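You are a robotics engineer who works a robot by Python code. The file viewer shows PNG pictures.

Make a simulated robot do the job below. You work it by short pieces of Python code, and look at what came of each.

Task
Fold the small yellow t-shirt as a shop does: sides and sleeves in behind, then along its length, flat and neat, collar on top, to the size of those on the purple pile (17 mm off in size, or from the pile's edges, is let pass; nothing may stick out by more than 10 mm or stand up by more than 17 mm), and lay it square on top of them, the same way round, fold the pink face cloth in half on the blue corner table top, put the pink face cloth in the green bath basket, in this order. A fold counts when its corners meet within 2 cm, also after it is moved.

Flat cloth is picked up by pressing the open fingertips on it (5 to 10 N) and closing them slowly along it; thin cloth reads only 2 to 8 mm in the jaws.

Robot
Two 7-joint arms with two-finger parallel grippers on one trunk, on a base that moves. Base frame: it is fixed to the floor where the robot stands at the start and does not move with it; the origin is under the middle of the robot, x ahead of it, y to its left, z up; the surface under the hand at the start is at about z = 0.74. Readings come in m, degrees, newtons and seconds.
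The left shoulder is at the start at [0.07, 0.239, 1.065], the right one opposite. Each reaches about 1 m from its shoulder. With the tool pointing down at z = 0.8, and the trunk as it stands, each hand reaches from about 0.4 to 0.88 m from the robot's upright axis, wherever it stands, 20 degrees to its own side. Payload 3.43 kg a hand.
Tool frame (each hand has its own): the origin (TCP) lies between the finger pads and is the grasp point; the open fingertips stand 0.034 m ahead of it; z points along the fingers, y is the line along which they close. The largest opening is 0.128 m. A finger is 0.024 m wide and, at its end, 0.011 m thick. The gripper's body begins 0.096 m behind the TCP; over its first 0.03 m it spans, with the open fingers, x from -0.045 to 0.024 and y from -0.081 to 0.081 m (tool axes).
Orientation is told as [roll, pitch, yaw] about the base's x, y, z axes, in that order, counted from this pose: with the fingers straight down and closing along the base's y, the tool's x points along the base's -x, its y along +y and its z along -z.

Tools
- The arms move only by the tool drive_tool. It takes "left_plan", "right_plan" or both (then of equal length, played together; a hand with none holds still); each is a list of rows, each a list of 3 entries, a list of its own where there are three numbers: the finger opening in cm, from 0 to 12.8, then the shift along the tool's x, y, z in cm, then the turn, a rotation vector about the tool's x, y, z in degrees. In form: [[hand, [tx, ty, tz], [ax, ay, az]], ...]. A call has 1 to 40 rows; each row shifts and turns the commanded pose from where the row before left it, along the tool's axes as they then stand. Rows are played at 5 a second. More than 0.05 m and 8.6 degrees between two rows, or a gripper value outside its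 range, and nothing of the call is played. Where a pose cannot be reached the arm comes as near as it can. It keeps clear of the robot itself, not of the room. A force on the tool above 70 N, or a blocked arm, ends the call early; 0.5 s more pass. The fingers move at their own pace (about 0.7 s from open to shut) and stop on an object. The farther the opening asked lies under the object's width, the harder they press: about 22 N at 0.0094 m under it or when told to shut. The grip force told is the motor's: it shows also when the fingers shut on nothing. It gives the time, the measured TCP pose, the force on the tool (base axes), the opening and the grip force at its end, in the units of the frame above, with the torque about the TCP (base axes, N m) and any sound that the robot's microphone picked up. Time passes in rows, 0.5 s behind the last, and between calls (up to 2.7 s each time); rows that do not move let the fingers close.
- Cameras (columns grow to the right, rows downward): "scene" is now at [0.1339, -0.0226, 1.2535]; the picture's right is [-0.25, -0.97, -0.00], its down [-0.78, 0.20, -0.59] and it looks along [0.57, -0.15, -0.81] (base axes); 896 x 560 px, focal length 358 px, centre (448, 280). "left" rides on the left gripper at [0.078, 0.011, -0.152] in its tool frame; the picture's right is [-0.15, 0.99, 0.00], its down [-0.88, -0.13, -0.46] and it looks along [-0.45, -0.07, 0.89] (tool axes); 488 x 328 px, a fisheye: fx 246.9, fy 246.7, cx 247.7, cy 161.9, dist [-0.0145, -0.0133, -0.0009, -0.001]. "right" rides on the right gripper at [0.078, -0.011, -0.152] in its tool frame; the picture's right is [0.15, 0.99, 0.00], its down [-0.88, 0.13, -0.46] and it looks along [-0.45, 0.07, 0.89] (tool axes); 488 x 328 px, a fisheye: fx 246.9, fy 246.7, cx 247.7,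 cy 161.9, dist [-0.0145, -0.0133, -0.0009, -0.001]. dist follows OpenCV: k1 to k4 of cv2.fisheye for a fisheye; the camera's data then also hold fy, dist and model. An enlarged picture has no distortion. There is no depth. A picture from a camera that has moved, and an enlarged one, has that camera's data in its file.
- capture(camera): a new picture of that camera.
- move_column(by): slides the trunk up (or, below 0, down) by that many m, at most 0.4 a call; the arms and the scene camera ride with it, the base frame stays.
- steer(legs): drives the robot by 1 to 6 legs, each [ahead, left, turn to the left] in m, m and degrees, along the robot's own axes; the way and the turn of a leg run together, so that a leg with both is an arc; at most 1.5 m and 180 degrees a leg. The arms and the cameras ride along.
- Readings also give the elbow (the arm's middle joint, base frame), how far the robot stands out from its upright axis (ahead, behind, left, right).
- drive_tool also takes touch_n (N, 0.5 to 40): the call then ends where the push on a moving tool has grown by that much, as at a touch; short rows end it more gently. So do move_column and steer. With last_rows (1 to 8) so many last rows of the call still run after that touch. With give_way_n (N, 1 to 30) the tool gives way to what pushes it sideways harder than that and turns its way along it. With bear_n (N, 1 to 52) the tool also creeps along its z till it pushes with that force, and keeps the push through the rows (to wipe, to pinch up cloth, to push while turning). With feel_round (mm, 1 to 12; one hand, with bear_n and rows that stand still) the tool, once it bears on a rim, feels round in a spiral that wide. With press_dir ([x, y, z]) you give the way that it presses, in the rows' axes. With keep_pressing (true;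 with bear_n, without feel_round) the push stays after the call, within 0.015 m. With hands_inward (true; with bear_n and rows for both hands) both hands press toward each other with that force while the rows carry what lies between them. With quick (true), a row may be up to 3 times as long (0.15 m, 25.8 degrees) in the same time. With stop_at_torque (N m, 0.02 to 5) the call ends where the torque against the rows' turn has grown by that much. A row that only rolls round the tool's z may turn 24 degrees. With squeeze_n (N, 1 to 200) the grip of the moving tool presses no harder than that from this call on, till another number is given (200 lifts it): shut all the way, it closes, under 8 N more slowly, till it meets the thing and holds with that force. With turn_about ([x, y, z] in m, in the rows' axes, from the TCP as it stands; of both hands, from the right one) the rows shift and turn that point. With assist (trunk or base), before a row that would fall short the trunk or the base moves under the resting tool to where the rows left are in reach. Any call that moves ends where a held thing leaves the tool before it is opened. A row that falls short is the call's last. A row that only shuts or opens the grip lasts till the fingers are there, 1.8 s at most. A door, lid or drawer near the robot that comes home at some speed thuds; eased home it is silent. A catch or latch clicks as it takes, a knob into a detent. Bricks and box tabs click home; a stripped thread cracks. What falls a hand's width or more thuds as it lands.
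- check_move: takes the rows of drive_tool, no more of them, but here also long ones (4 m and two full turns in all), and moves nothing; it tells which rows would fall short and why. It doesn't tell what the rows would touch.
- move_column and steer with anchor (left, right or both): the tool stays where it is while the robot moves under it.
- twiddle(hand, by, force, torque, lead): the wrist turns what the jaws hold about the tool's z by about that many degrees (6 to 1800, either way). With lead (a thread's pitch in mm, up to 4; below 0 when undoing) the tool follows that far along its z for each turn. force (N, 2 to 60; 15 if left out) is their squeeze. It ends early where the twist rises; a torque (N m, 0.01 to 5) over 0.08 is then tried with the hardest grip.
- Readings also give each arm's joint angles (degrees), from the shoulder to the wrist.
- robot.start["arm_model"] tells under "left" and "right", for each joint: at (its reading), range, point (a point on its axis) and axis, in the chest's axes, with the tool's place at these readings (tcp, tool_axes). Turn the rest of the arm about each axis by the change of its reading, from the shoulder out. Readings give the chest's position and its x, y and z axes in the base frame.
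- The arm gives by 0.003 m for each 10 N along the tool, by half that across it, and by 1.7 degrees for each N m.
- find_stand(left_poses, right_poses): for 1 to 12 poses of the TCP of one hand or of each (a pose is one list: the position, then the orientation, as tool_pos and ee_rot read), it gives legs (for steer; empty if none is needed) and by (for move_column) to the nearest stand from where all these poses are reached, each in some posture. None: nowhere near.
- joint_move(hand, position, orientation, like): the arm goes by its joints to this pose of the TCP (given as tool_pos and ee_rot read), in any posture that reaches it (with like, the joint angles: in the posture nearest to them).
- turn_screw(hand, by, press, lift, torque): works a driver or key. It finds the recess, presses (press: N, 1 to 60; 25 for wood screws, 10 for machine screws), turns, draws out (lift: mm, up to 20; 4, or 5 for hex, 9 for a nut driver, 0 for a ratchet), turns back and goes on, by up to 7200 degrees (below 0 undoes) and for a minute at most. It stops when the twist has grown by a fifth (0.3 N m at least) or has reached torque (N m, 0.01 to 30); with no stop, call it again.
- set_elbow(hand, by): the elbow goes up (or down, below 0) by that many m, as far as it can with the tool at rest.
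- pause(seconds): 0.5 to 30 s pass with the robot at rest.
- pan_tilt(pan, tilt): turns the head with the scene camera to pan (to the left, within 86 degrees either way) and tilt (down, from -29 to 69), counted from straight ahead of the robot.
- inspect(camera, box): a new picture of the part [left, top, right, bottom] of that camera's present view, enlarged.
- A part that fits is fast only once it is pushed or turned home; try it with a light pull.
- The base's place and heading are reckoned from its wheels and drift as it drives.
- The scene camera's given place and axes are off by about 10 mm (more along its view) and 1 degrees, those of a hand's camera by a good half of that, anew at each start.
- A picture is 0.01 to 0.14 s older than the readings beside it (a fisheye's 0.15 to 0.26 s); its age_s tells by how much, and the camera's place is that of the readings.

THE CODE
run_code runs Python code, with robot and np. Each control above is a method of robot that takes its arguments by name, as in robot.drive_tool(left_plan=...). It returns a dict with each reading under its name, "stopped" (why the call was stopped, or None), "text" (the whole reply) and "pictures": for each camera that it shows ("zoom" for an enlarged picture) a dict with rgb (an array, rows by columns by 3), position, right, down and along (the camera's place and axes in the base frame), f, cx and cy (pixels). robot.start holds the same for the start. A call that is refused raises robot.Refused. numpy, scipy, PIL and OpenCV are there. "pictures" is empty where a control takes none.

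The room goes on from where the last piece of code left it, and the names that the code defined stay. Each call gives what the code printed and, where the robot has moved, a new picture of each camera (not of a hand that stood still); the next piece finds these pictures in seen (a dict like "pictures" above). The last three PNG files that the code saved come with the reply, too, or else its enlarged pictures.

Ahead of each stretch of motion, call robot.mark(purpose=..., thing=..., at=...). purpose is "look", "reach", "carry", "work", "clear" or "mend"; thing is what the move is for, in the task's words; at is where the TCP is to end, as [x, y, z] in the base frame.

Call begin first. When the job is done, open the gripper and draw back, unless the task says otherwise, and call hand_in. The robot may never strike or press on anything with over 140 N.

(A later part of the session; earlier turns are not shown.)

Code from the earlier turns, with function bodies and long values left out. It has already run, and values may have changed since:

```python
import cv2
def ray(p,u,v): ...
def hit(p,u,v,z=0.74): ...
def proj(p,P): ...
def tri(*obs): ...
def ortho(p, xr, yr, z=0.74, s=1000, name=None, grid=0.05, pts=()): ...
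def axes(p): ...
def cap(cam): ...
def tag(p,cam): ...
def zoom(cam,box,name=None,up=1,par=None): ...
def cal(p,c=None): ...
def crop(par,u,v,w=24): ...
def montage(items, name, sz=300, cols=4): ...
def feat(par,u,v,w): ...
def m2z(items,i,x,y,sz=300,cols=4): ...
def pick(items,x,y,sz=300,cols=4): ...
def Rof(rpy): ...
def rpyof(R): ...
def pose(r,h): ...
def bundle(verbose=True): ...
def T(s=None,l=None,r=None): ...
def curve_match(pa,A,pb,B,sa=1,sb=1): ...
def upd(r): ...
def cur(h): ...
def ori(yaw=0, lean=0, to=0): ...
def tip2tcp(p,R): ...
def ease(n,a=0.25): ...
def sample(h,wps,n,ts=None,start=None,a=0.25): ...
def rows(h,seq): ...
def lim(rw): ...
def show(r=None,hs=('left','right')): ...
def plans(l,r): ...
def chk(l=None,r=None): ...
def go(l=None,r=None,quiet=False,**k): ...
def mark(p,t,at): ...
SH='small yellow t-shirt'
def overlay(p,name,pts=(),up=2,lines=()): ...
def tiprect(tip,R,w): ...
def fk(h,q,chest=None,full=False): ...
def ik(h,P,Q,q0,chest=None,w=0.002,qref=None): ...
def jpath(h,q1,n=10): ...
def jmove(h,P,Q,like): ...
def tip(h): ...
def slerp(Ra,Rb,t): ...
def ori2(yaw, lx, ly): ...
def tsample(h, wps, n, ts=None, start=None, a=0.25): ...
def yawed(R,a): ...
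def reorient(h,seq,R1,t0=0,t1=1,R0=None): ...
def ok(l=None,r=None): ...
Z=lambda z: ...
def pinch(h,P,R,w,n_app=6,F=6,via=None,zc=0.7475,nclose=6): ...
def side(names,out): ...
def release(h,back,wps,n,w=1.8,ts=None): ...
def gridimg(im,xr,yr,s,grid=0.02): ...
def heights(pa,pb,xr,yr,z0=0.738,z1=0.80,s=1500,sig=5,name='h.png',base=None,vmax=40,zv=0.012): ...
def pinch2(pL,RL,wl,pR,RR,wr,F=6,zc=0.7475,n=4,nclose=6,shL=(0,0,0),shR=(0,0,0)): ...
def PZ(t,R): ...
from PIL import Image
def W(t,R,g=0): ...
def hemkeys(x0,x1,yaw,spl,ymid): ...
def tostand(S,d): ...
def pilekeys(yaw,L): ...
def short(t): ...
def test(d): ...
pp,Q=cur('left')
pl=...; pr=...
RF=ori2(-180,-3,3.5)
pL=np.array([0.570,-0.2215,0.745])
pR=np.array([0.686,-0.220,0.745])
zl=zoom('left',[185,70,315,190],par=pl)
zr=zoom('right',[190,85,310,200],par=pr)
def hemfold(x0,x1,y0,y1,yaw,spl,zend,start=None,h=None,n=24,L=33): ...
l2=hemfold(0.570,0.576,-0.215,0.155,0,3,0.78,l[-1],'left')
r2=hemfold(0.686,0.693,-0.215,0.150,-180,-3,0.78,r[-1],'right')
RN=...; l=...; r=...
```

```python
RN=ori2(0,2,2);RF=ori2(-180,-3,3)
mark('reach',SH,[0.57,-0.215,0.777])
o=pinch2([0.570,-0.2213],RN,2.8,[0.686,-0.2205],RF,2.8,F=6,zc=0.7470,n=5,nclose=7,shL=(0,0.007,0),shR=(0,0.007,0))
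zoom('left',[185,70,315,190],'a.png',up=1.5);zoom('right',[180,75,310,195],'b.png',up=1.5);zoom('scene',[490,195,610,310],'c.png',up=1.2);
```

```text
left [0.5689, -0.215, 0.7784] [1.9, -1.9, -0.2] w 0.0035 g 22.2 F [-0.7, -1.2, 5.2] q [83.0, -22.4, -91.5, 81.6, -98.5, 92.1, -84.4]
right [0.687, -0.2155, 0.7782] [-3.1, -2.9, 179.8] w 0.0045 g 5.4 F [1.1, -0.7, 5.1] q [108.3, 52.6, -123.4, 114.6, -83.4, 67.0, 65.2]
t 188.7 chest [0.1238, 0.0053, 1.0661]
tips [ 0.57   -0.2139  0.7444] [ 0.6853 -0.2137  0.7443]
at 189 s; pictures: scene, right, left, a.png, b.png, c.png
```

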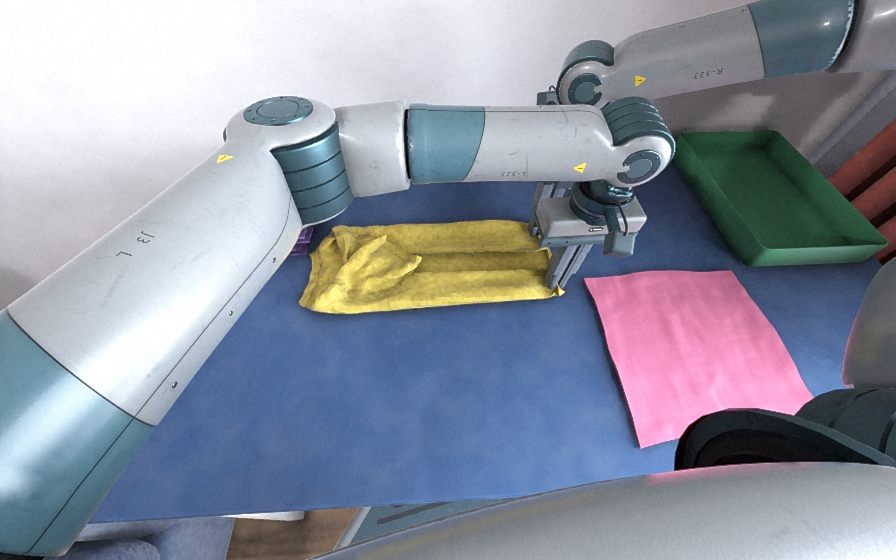

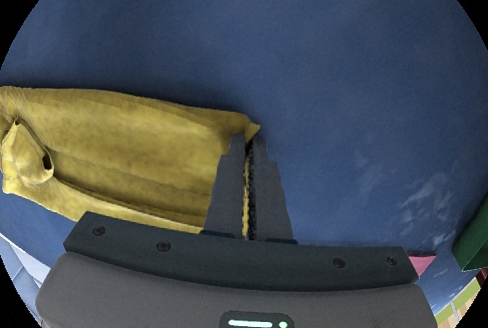

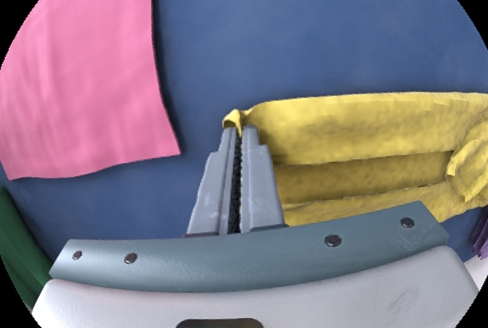

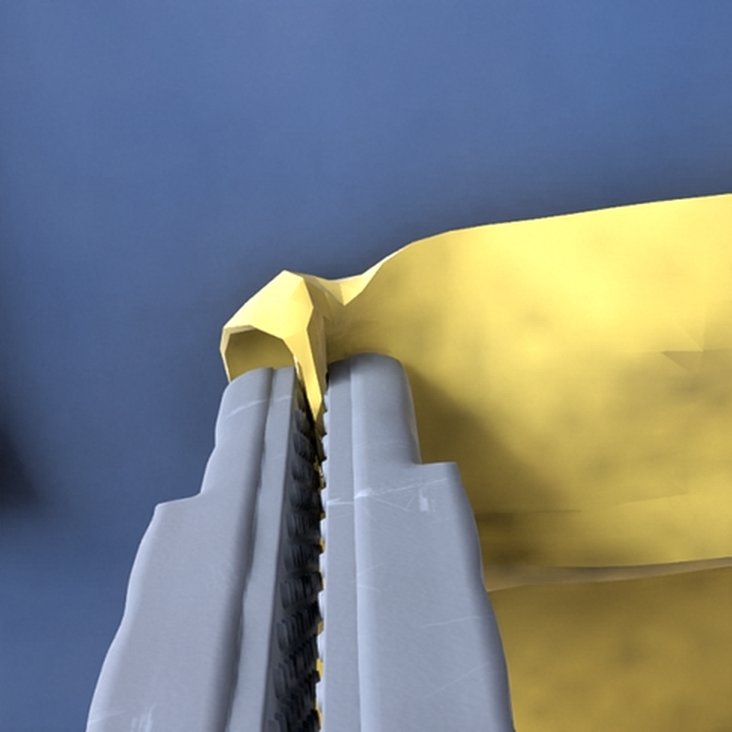

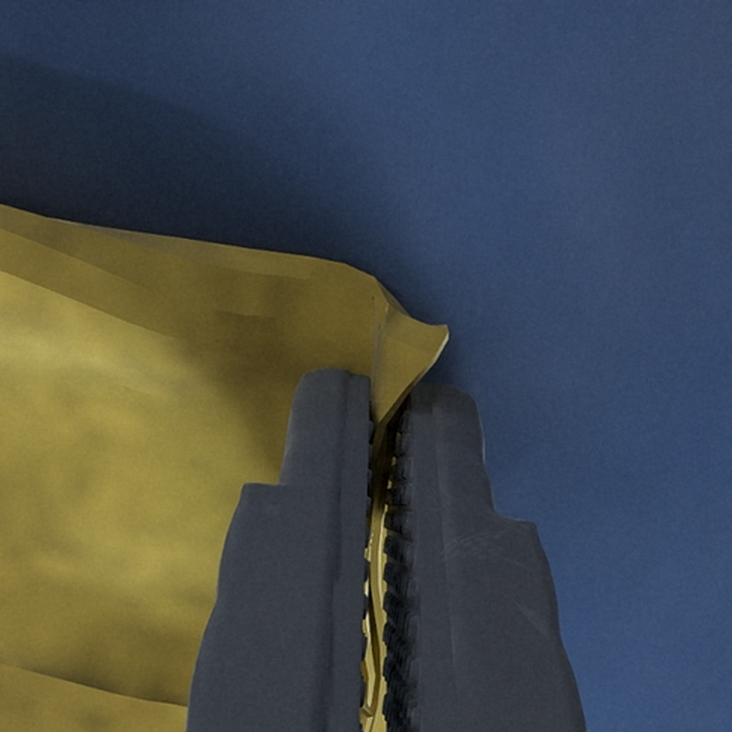

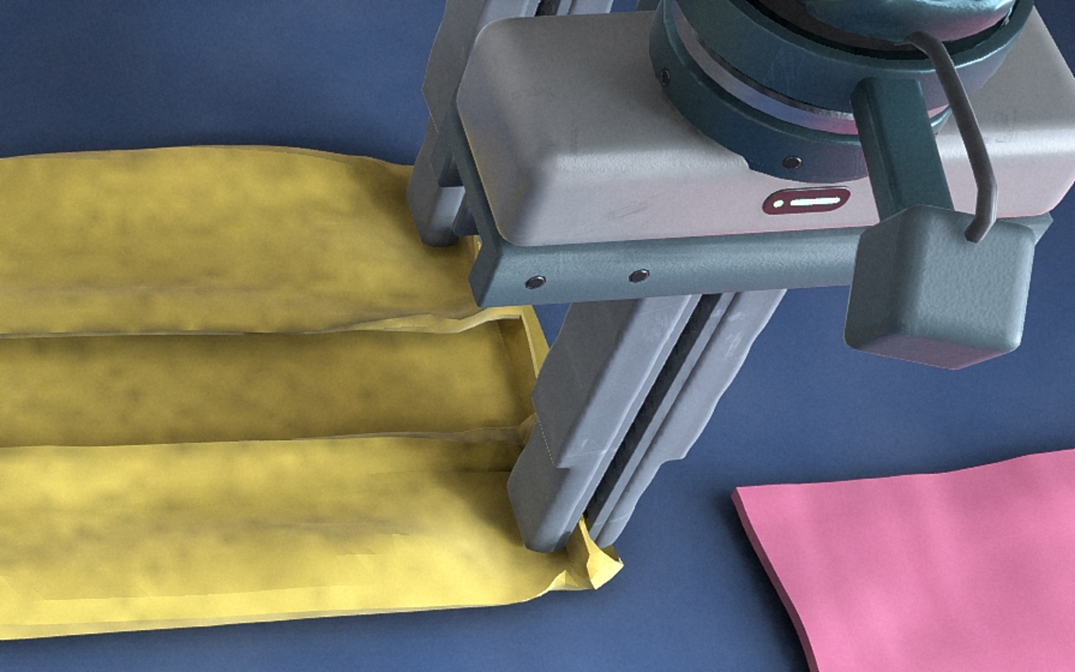

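```python
def up1(h,x0,yaw,spl):
    y0=tip(h)[1]
    return tsample(h,[([x0,y0+0.016,0.785],ori2(yaw,spl,1),0),([x0+0.001,y0+0.075,0.848],ori2(yaw,spl,-2),0)],8)
l=up1('left',0.570,0,3);r=up1('right',0.686,-180,-3)
if ok(l,r):
    mark('work',SH,[0.576,0.17,0.81])
    go(l=l,r=r)
    zoom('left',[150,50,400,230],'a.png',up=1.3);zoom('right',[100,50,350,230],'b.png',up=1.3);zoom('scene',[280,150,600,340],'c.png',up=1.4);
```

```text
{'left_plan': (np.float64(2.05), np.float64(0.69)), 'right_plan': (np.float64(2.05), np.float64(0.94))} every row is in reach
left [0.5691, -0.1375, 0.8794] [-1.9, -3.2, -0.1] w 0.0032 g 21.4 F [-0.3, -0.7, 0.1] q [90.4, -10.4, -82.3, 98.6, -92.3, 96.1, -79.7]
right [0.6888, -0.1377, 0.8793] [1.8, -3.3, -180.0] w 0.0045 g 5.0 F [0.0, -0.2, -1.4] q [116.2, 40.9, -117.8, 112.5, -72.7, 76.6, 72.2]
t 190.9 chest [0.1248, 0.0058, 1.0653]
at 191 s; pictures: scene, right, left, a.png, b.png, c.png
```

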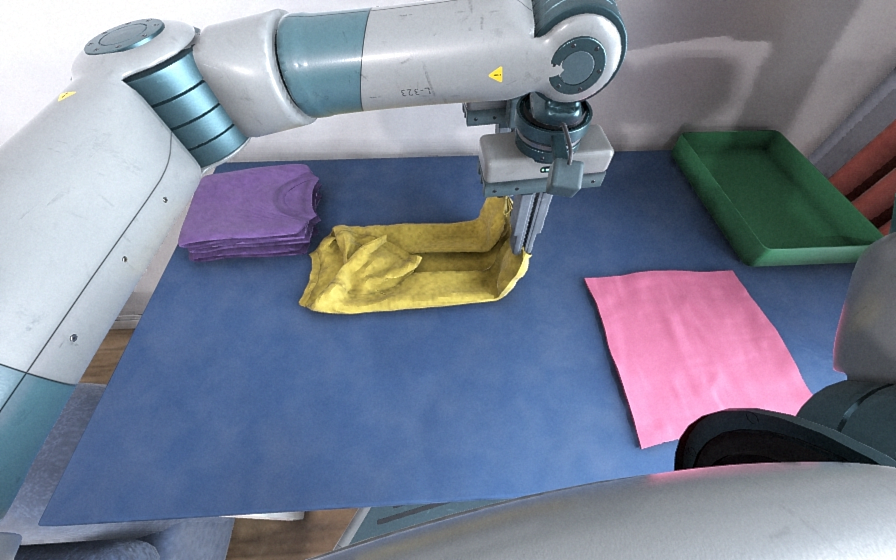

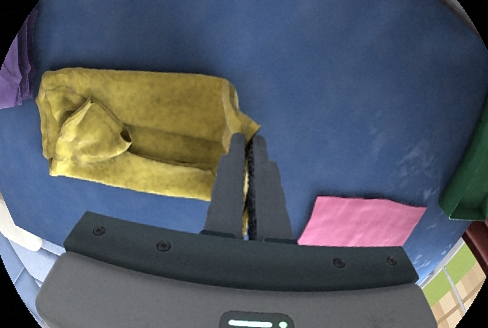

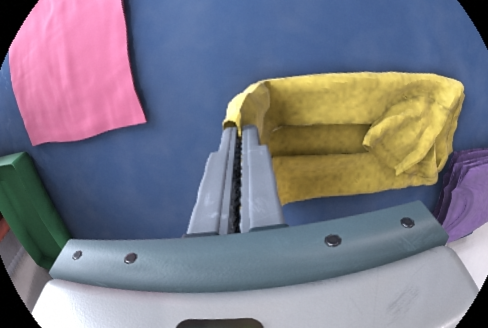

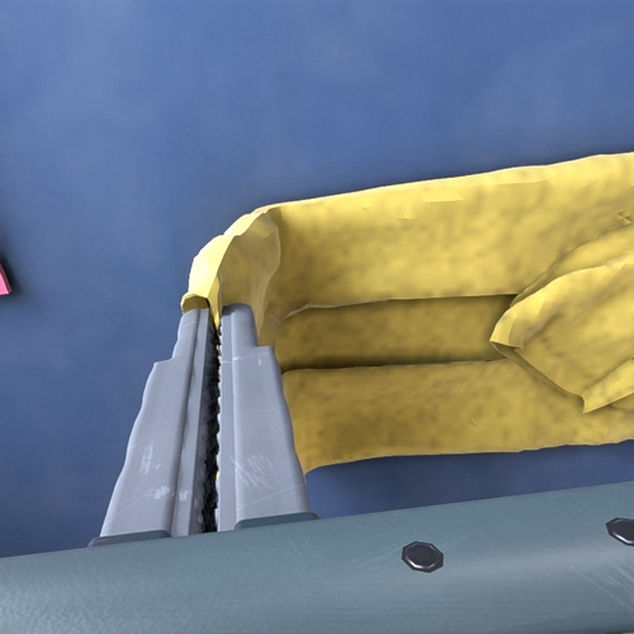

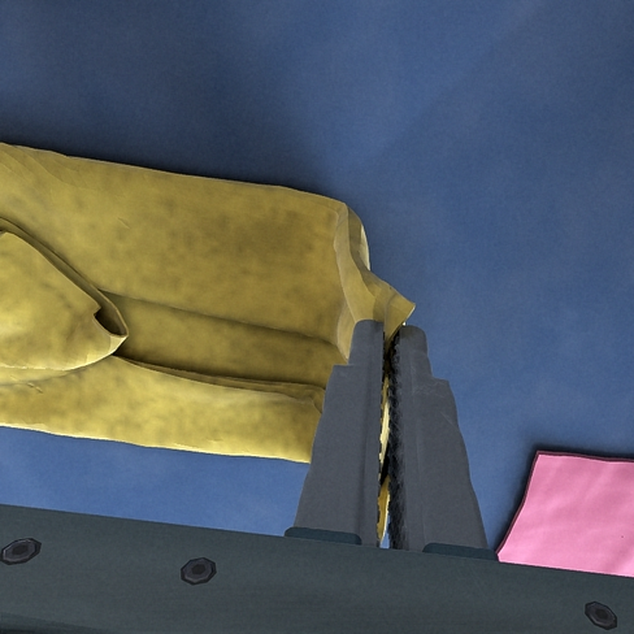

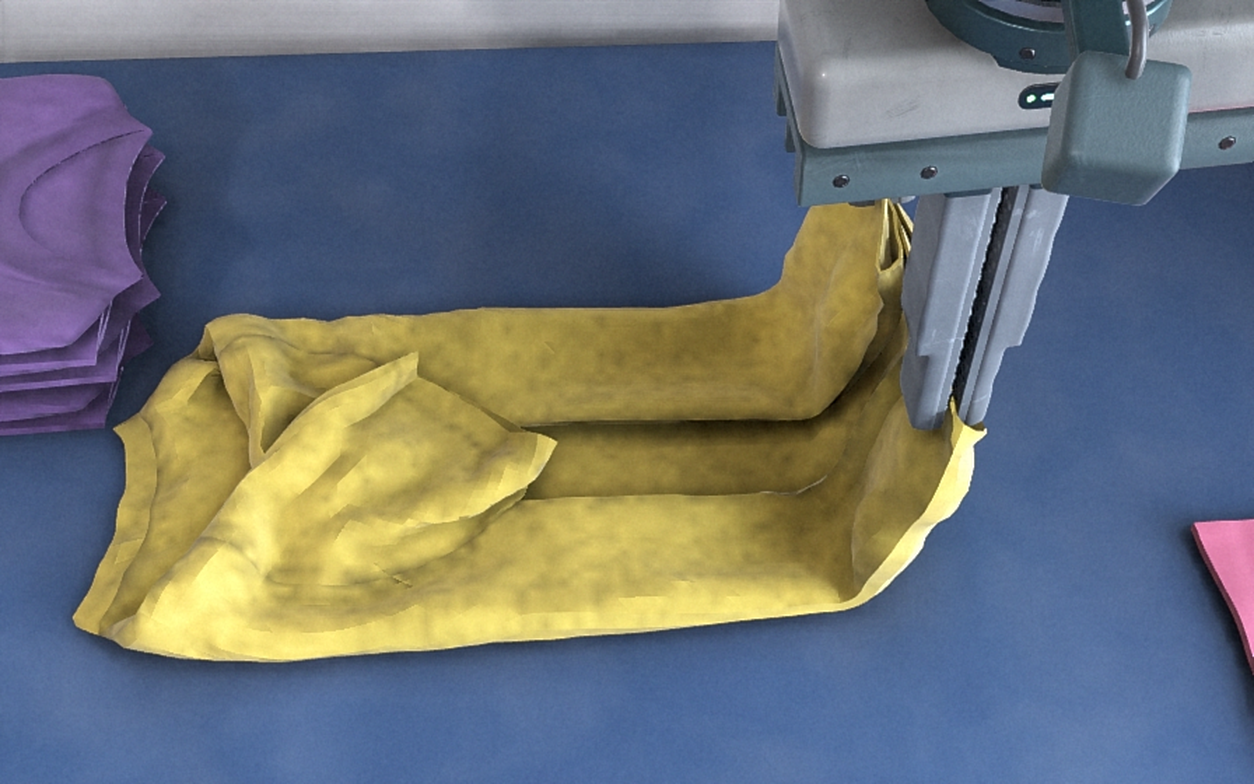

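```python
zs=zoom('scene',[285,205,445,325])
zl=zoom('left',[350,55,480,195])
A=ortho(cal(zs),(0.53,0.74),(0.0,0.22),0.748,3000,'a.png',0.02);B=ortho(cal(zl),(0.53,0.74),(0.0,0.22),0.748,3000,'b.png',0.02)
Image.fromarray(np.hstack([np.array(Image.open('a.png')),np.array(Image.open('b.png'))])).save('a.png')
import os;os.remove('b.png')
```

```text
at 191 s; pictures: a.png
```

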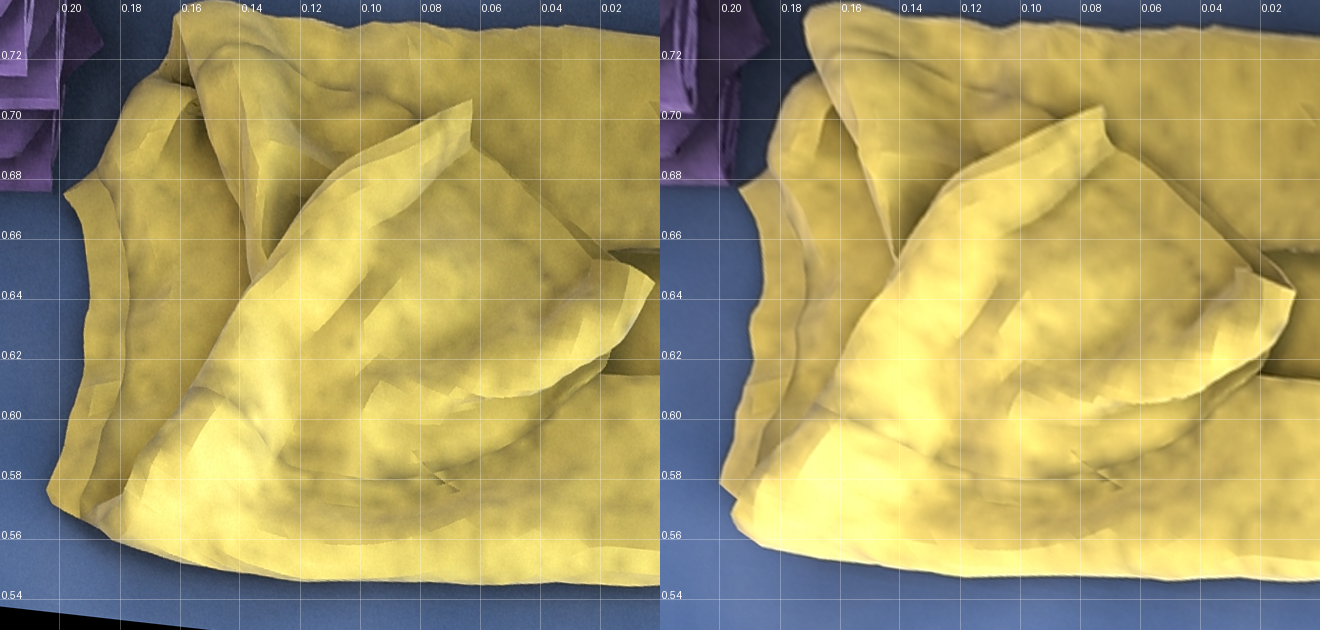

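```python
def over(h,x0,x1,y1,yaw,spl,zend,L=32,n=17):
    wps=[([x0+0.003,-0.035,0.895],ori2(yaw,spl,-10),0),([x1-0.002,0.07,0.865],ori2(yaw,spl,-22),0),([x1,y1-0.022,0.814],ori2(yaw,spl,-L+2),0),([x1,y1,zend],ori2(yaw,spl,-L),0)]
    return tsample(h,wps,n)
l=over('left',0.571,0.578,0.155,0,3,0.778);r=over('right',0.687,0.694,0.150,-180,-3,0.778)
if ok(l,r):
    mark('work',SH,l[-1][0])
    go(l=l,r=r)
    zoom('left',[60,50,330,230],'a.png',up=1.3);zoom('right',[170,50,440,230],'b.png',up=1.3);zoom('scene',[270,185,480,335],'c.png',up=1.4);
```

```text
{'left_plan': (np.float64(2.76), np.float64(2.74)), 'right_plan': (np.float64(2.74), np.float64(2.71))} every row is in reach
left [0.5758, 0.1732, 0.8065] [-32.0, -2.6, 1.6] w 0.0032 g 21.7 F [-1.1, -1.0, 0.1] q [63.2, 46.6, -65.8, 126.6, -92.8, 73.3, -113.1]
right [0.6951, 0.1687, 0.8059] [32.1, -2.4, 178.8] w 0.0045 g 5.3 F [-1.8, -1.2, -1.1] q [101.0, -17.9, -122.2, 57.9, -65.7, 98.7, 76.1]
t 196.2 chest [0.1243, 0.0099, 1.0653]
at 196 s; pictures: scene, right, left, a.png, b.png, c.png
```

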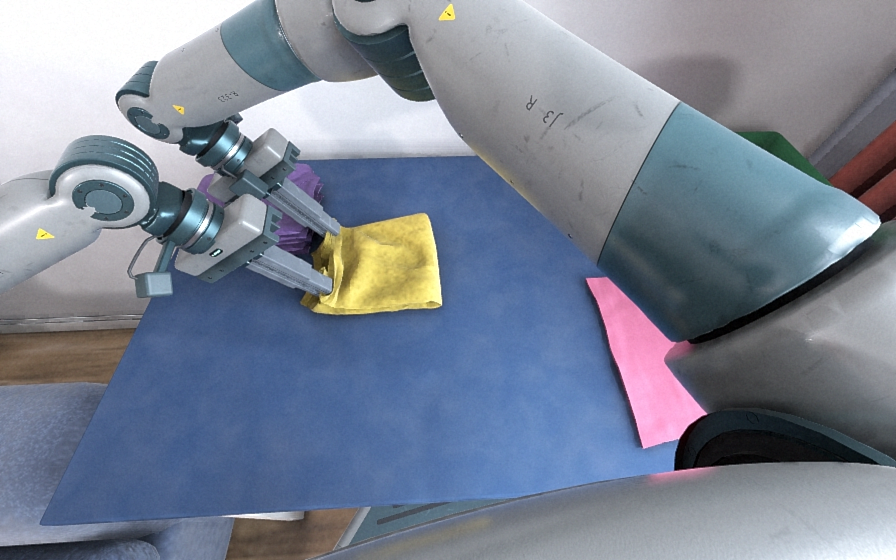

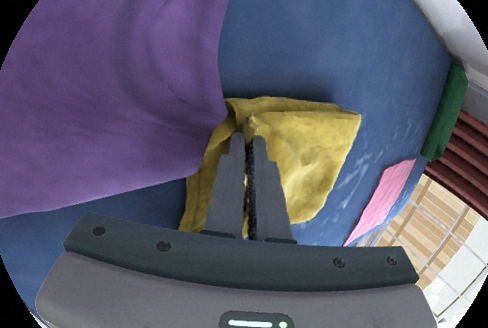

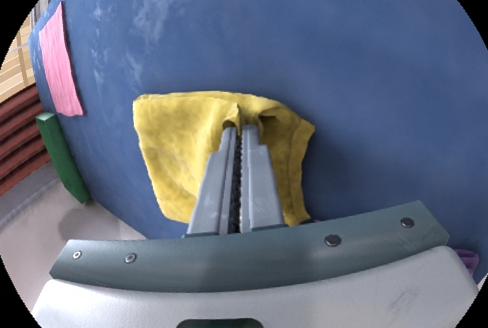

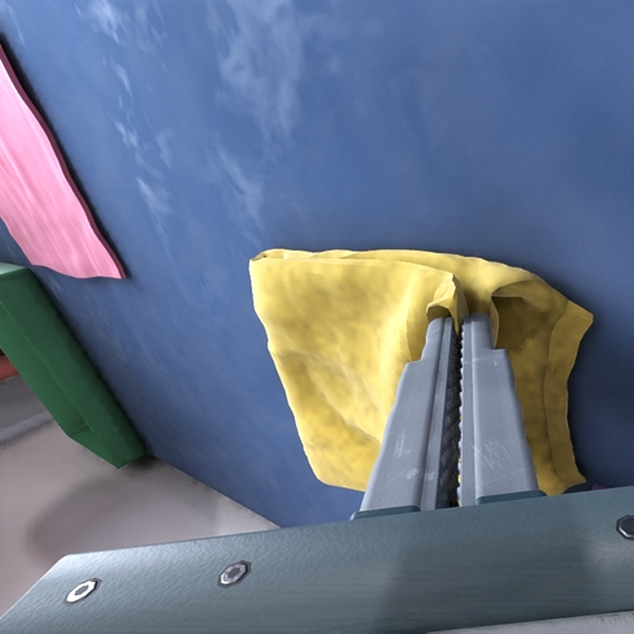

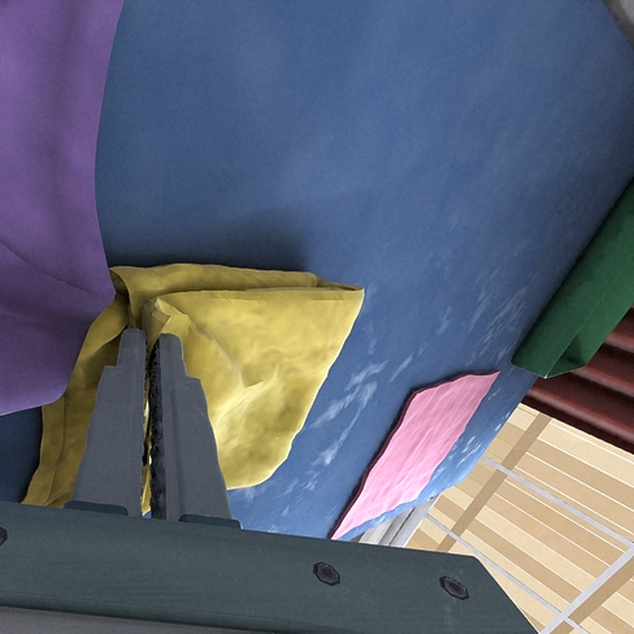

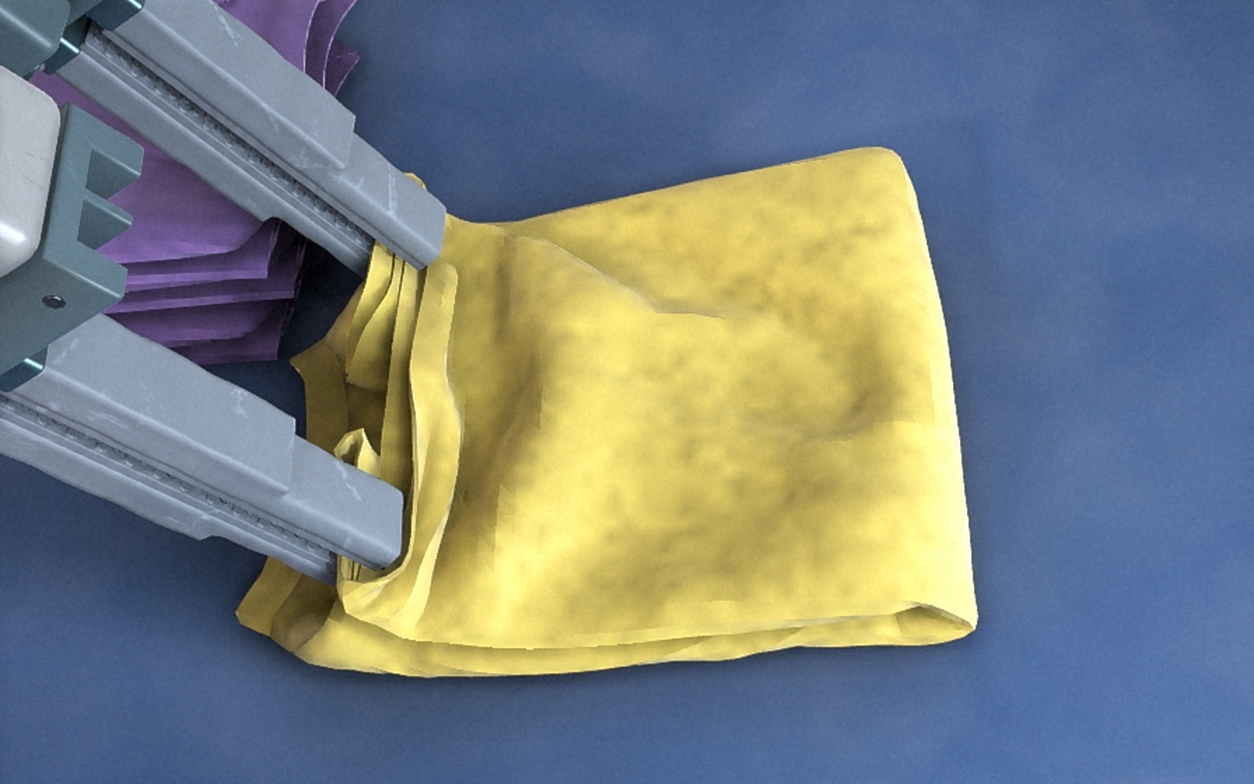

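```python
zs=zoom('scene',[285,195,465,330])
zl=zoom('left',[115,70,325,235]);zr=zoom('right',[200,80,375,240])
heights(cal(zs),cal(zl),(0.52,0.76),(-0.07,0.22),name='a.png',s=1200,vmax=50,zv=0.015)
ortho(cal(zs),(0.52,0.76),(-0.07,0.22),0.757,2400,'b.png',0.02);ortho(cal(zr),(0.52,0.76),(-0.07,0.22),0.757,2400,'c.png',0.02)
Image.fromarray(np.hstack([np.array(Image.open('b.png')),np.array(Image.open('c.png'))])).save('b.png');os.remove('c.png')
```

```text
at 196 s; pictures: a.png, b.png
```

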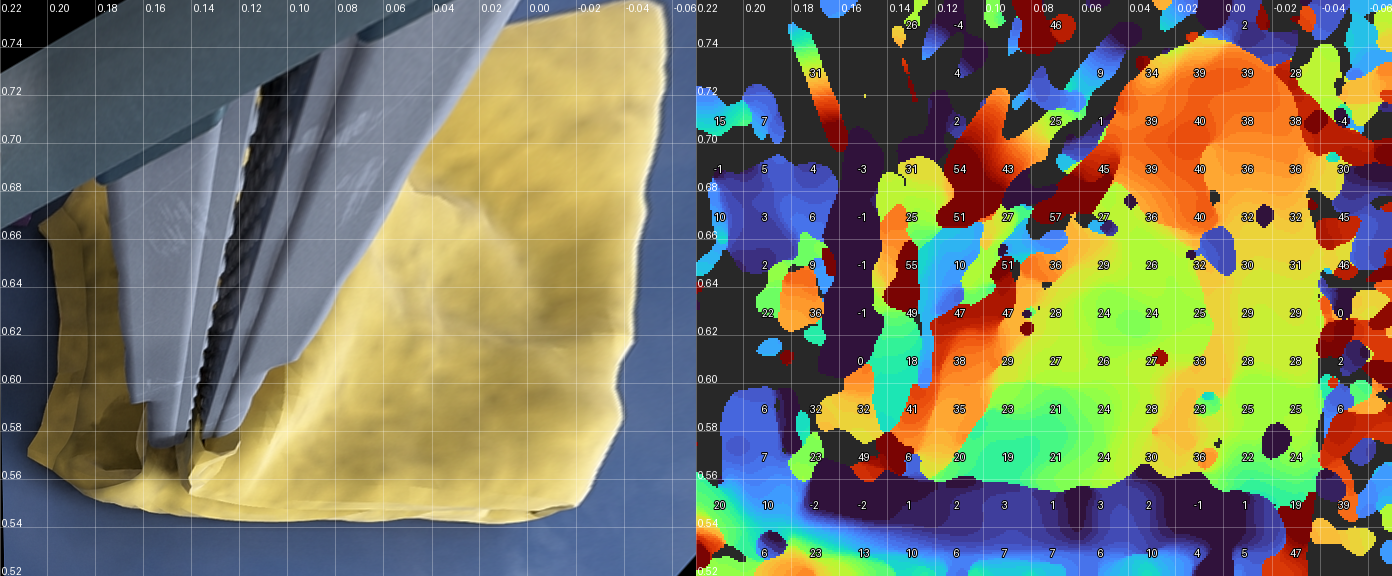

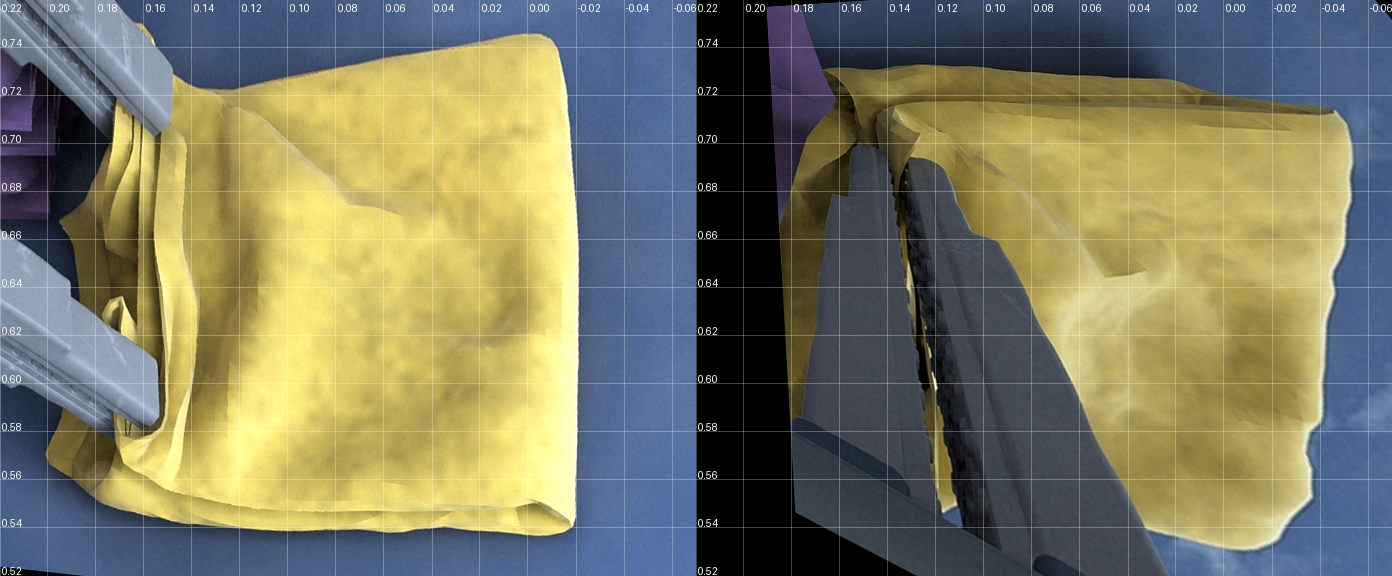

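```python
l=release('left',[0,0.020,0.026],[([0.577,0.165,0.845],ori2(0,3,-20),2.2),([0.575,0.11,0.865],ori2(0,2,-3),2.6)],10)
r=release('right',[0,0.017,0.027],[([0.694,0.15,0.845],ori2(-180,-3,-20),2.2),([0.705,0.02,0.865],ori2(-180,-2,0),2.6)],10)
if ok(l,r):
    mark('clear',SH,l[-1][0])
    go(l=l,r=r)
    zs=zoom('scene',[285,195,465,330],'a.png',up=1.4)
```

```text
{'left_plan': (np.float64(1.86), np.float64(4.21)), 'right_plan': (np.float64(3.62), np.float64(4.9))} every row is in reach
left [0.5734, 0.1114, 0.899] [-3.1, -2.0, 0.4] w 0.0243 g 0.1 F [-0.4, -0.3, 0.0] q [89.7, 23.7, -77.3, 122.7, -85.8, 97.7, -88.7]
right [0.7058, 0.0194, 0.8995] [0.0, -2.1, -179.9] w 0.0265 g 0.2 F [0.3, 0.2, -0.2] q [113.8, 22.0, -112.5, 100.1, -68.0, 74.6, 78.6]
t 204.1 chest [0.1248, 0.0082, 1.0654]
at 204 s; pictures: scene, right, left, a.png
```

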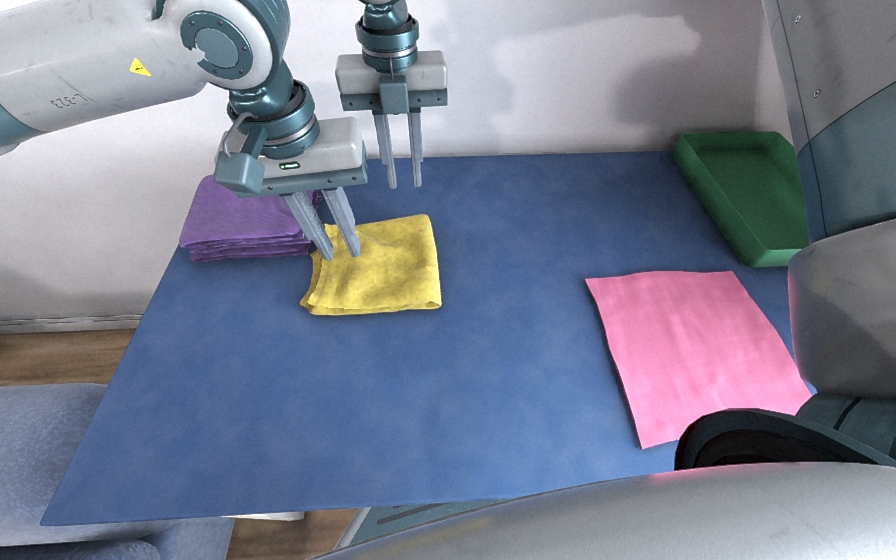

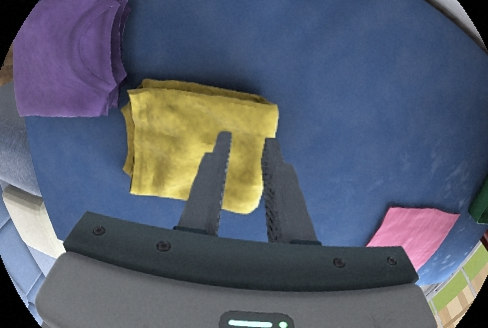

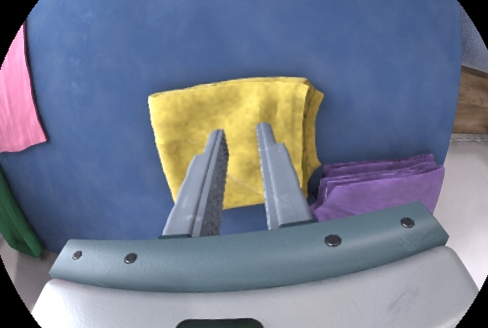

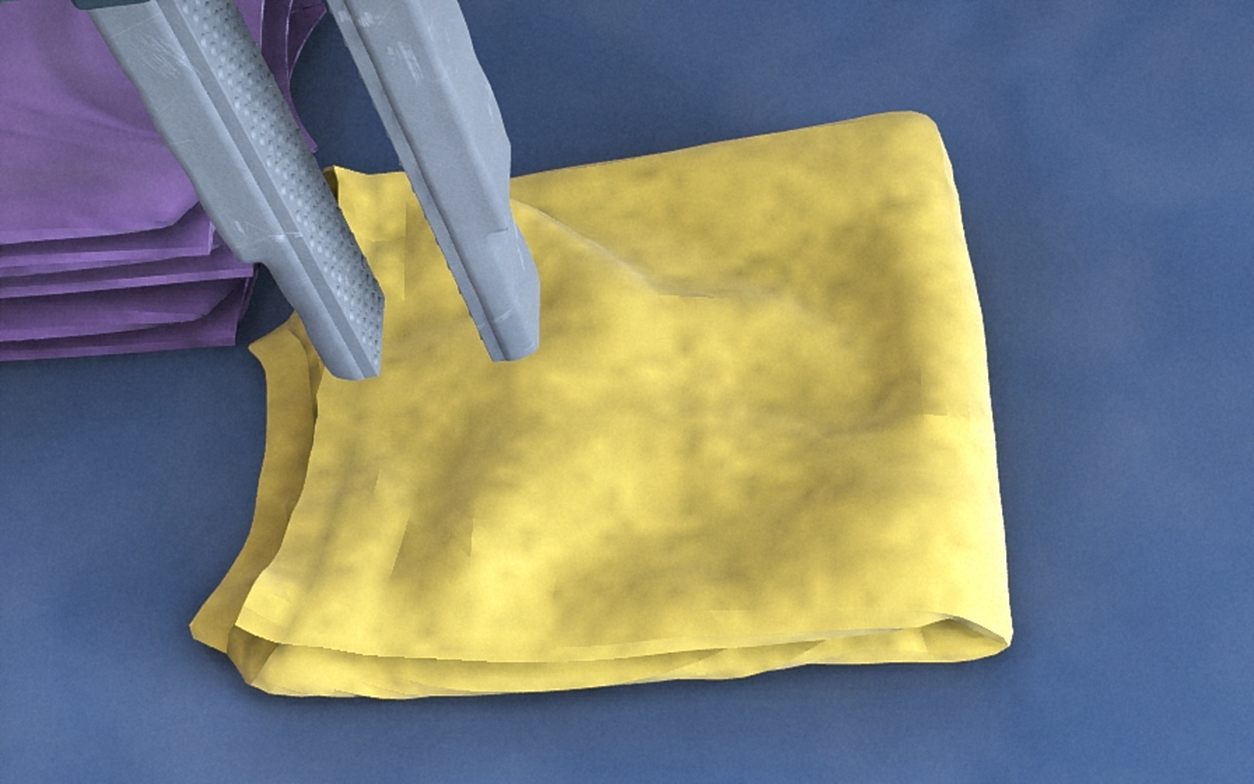

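```python
zl=zoom('left',[135,55,335,225]);zr=zoom('right',[105,60,295,225])
heights(cal(zs),cal(zr),(0.52,0.76),(-0.05,0.22),name='a.png',s=1200,vmax=50,zv=0.02,z1=0.81)
heights(cal(zs),cal(zl),(0.52,0.76),(-0.05,0.22),name='b.png',s=1200,vmax=50,zv=0.02,z1=0.81)
side_=np.hstack([cv2.resize(zl['rgb'],(700,700)),cv2.resize(zr['rgb'],(700,700))]);Image.fromarray(side_).save('c.png')
```

```text
at 204 s; pictures: a.png, b.png, c.png
```

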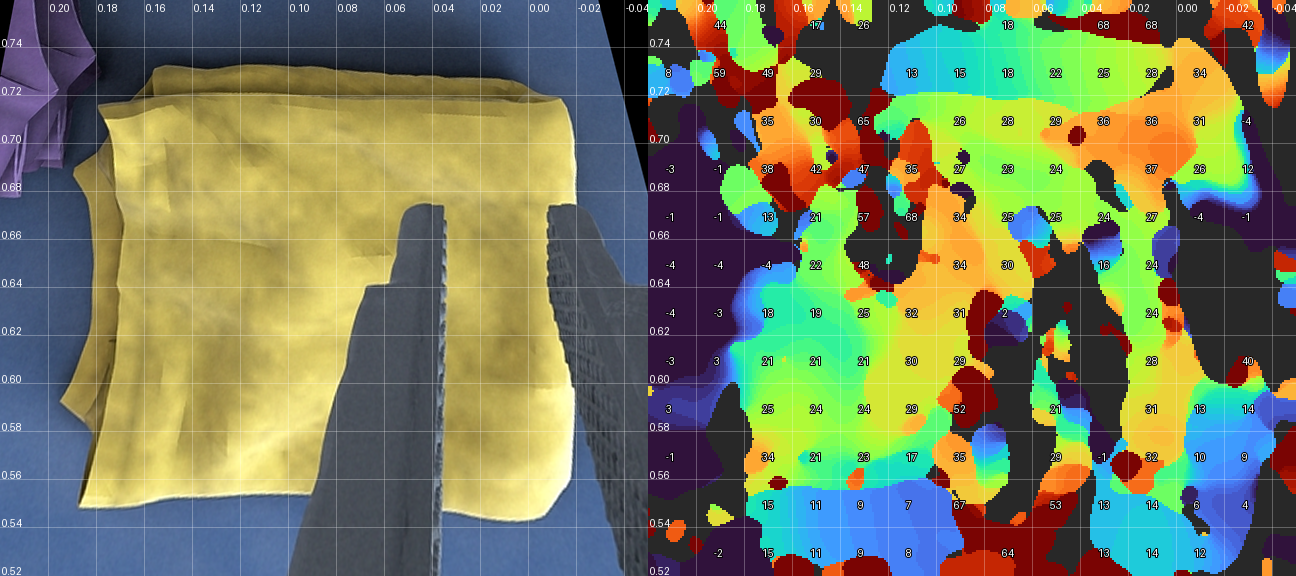

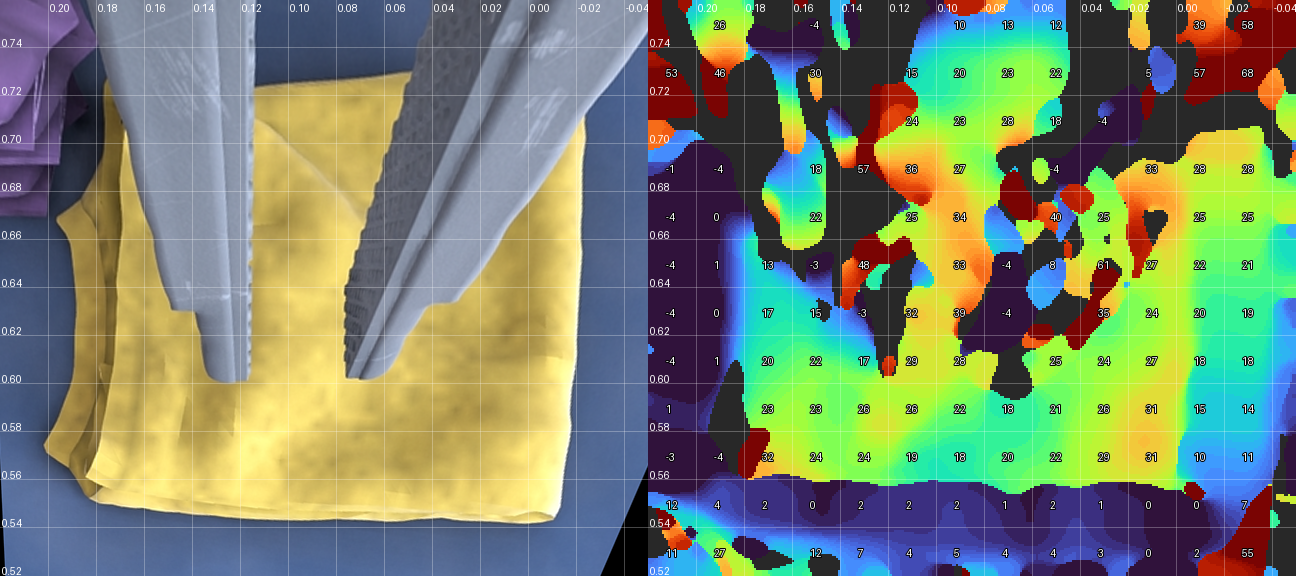

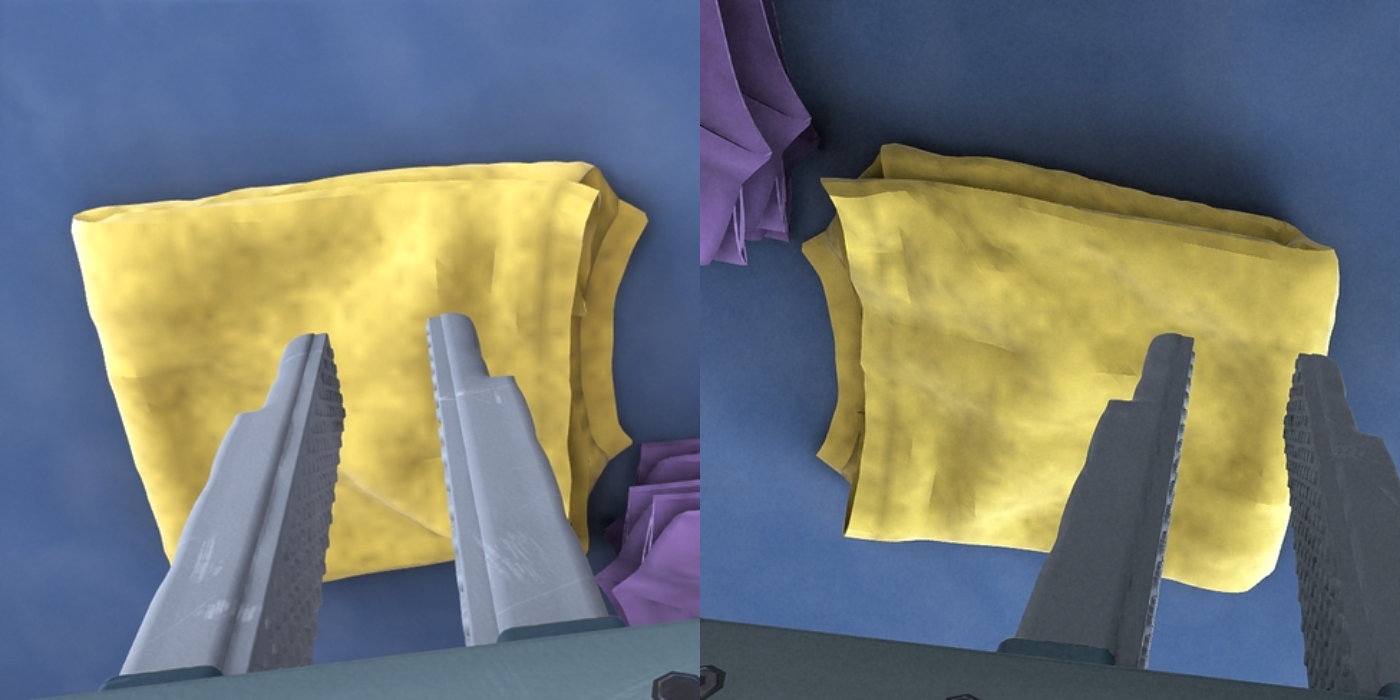

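```python
RN=ori2(0,2,0);RF=ori2(-180,-2,0)
r1=tsample('right',[([0.688,0.105,0.81],RF,4.0),([0.683,0.118,0.778],RF,4.0),([0.683,0.118,0.753],RF,4.0)],8,ts=[0.55,0.8,1])
r1=r1+[r1[-1]]
r2=tsample('right',[([0.684,0.112,0.795],RF,4.0),([0.697,0.02,0.80],RF,1.6),([0.698,0.010,0.775],RF,1.6),([0.698,0.010,0.749],RF,1.6)],11,ts=[0.25,0.62,0.8,1],start=r1[-1])
r=r1+r2+[r2[-1]]*2
l=tsample('left',[([0.568,0.02,0.805],RN,1.6),([0.568,0.008,0.775],RN,1.6),([0.568,0.008,0.749],RN,1.6)],20,ts=[0.75,0.88,1],a=0.15);l=l+[l[-1]]*2
if ok(l,r):
    mark('work',SH,l[-1][0])
    go(l=l,r=r)
    zoom('scene',[285,195,465,330],'a.png',up=1.4)
```

```text
{'left_plan': (np.float64(1.52), np.float64(0.23)), 'right_plan': (np.float64(3.49), np.float64(0.04))} every row is in reach
left [0.5664, 0.0066, 0.7847] [-0.3, -1.9, -0.1] w 0.015 g 0.1 F [-0.2, -0.2, 4.3] q [81.8, 8.4, -88.5, 115.2, -99.4, 93.7, -82.0]
right [0.6992, 0.009, 0.7845] [0.0, -2.0, 179.8] w 0.0155 g 0.2 F [0.1, -0.3, 4.6] q [105.6, 21.6, -118.9, 102.8, -77.9, 65.2, 82.8]
t 208.6 chest [0.1242, 0.0074, 1.0651]
at 209 s; pictures: scene, right, left, a.png
```

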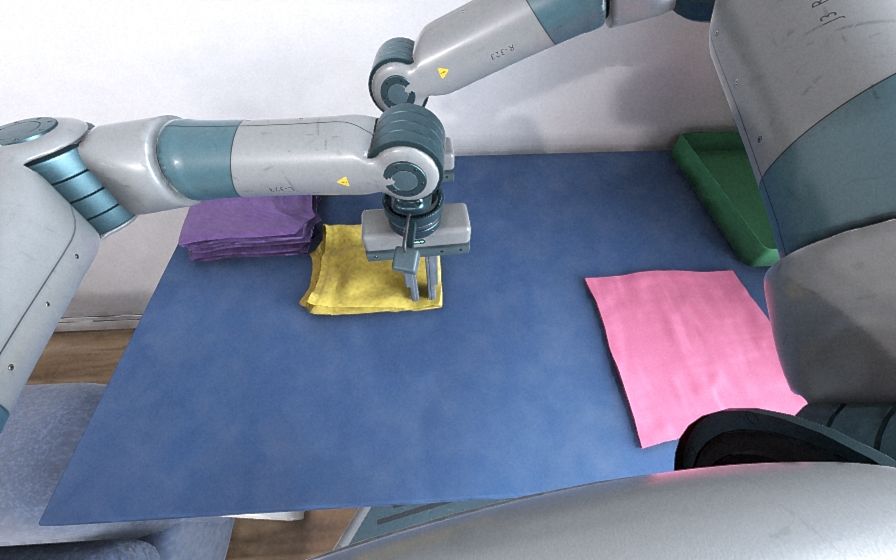

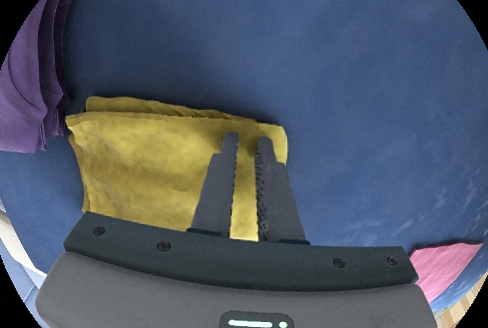

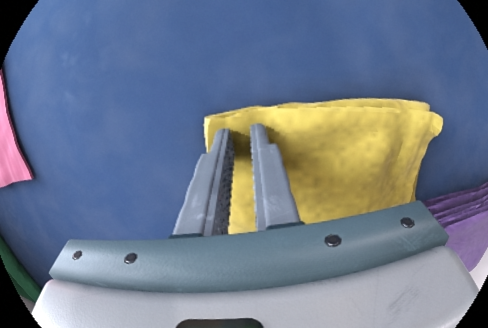

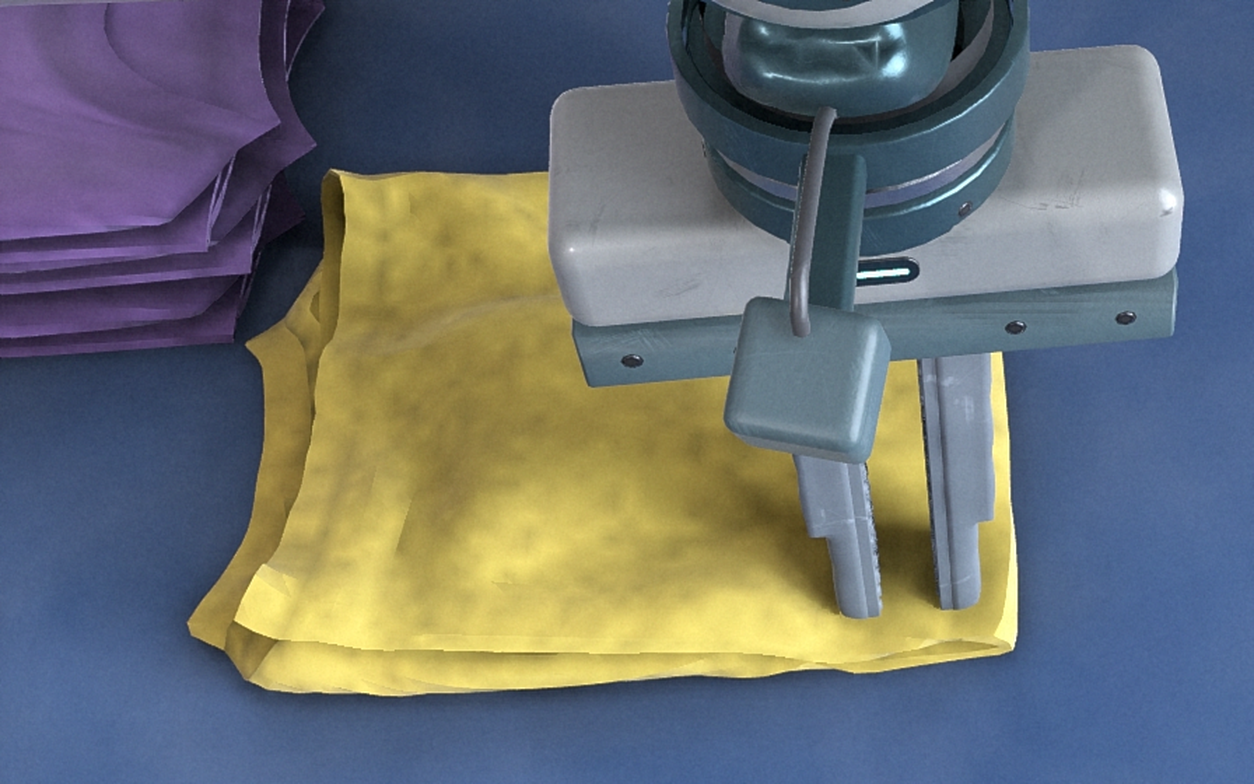

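```python
show()
R0_=ori2(0,0,2)
r=tsample('right',[([0.70,0.0,0.80],ori2(-180,-2,0),1.6),([0.715,-0.10,0.85],ori2(-180,-2,3),2.4),([0.72,-0.21,0.87],ori2(-180,0,8),2.8)],12)
l=tsample('left',[([0.568,0.007,0.785],ori2(0,2,0),2.0),([0.585,0.003,0.805],ori2(0,2,1),3.0),([0.632,-0.006,0.80],R0_,3.8)],12,ts=[0.35,0.6,1])
if ok(l,r):
    mark('reach',SH,[0.632,-0.006,0.78])
    go(l=l,r=r)
    zs=zoom('scene',[285,195,465,330],'a.png',up=1.4)
```

```text
left [0.5664, 0.0066, 0.7847] [-0.3, -1.9, -0.1] w 0.015 g 0.1 F [-0.2, -0.2, 4.3] q [81.8, 8.4, -88.5, 115.2, -99.4, 93.7, -82.0]
right [0.6992, 0.009, 0.7845] [0.0, -2.0, 179.8] w 0.0155 g 0.2 F [0.1, -0.3, 4.6] q [105.6, 21.6, -118.9, 102.8, -77.9, 65.2, 82.8]
t 208.6 chest [0.1242, 0.0074, 1.0651]
{'left_plan': (np.float64(1.28), np.float64(0.57)), 'right_plan': (np.float64(3.28), np.float64(1.35))} every row is in reach
left [0.6328, -0.0057, 0.832] [2.0, 0.0, -0.2] w 0.0377 g 0.1 F [-0.5, -0.6, 0.3] q [86.6, 5.0, -85.3, 100.7, -92.9, 96.8, -93.0]
right [0.7202, -0.2137, 0.9025] [-7.8, 0.1, -179.9] w 0.0265 g 0.1 F [0.9, 0.5, 0.0] q [118.1, 54.8, -116.7, 110.1, -72.3, 75.0, 58.0]
t 212.5 chest [0.1248, 0.0061, 1.0655]
at 213 s; pictures: scene, right, left, a.png
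```

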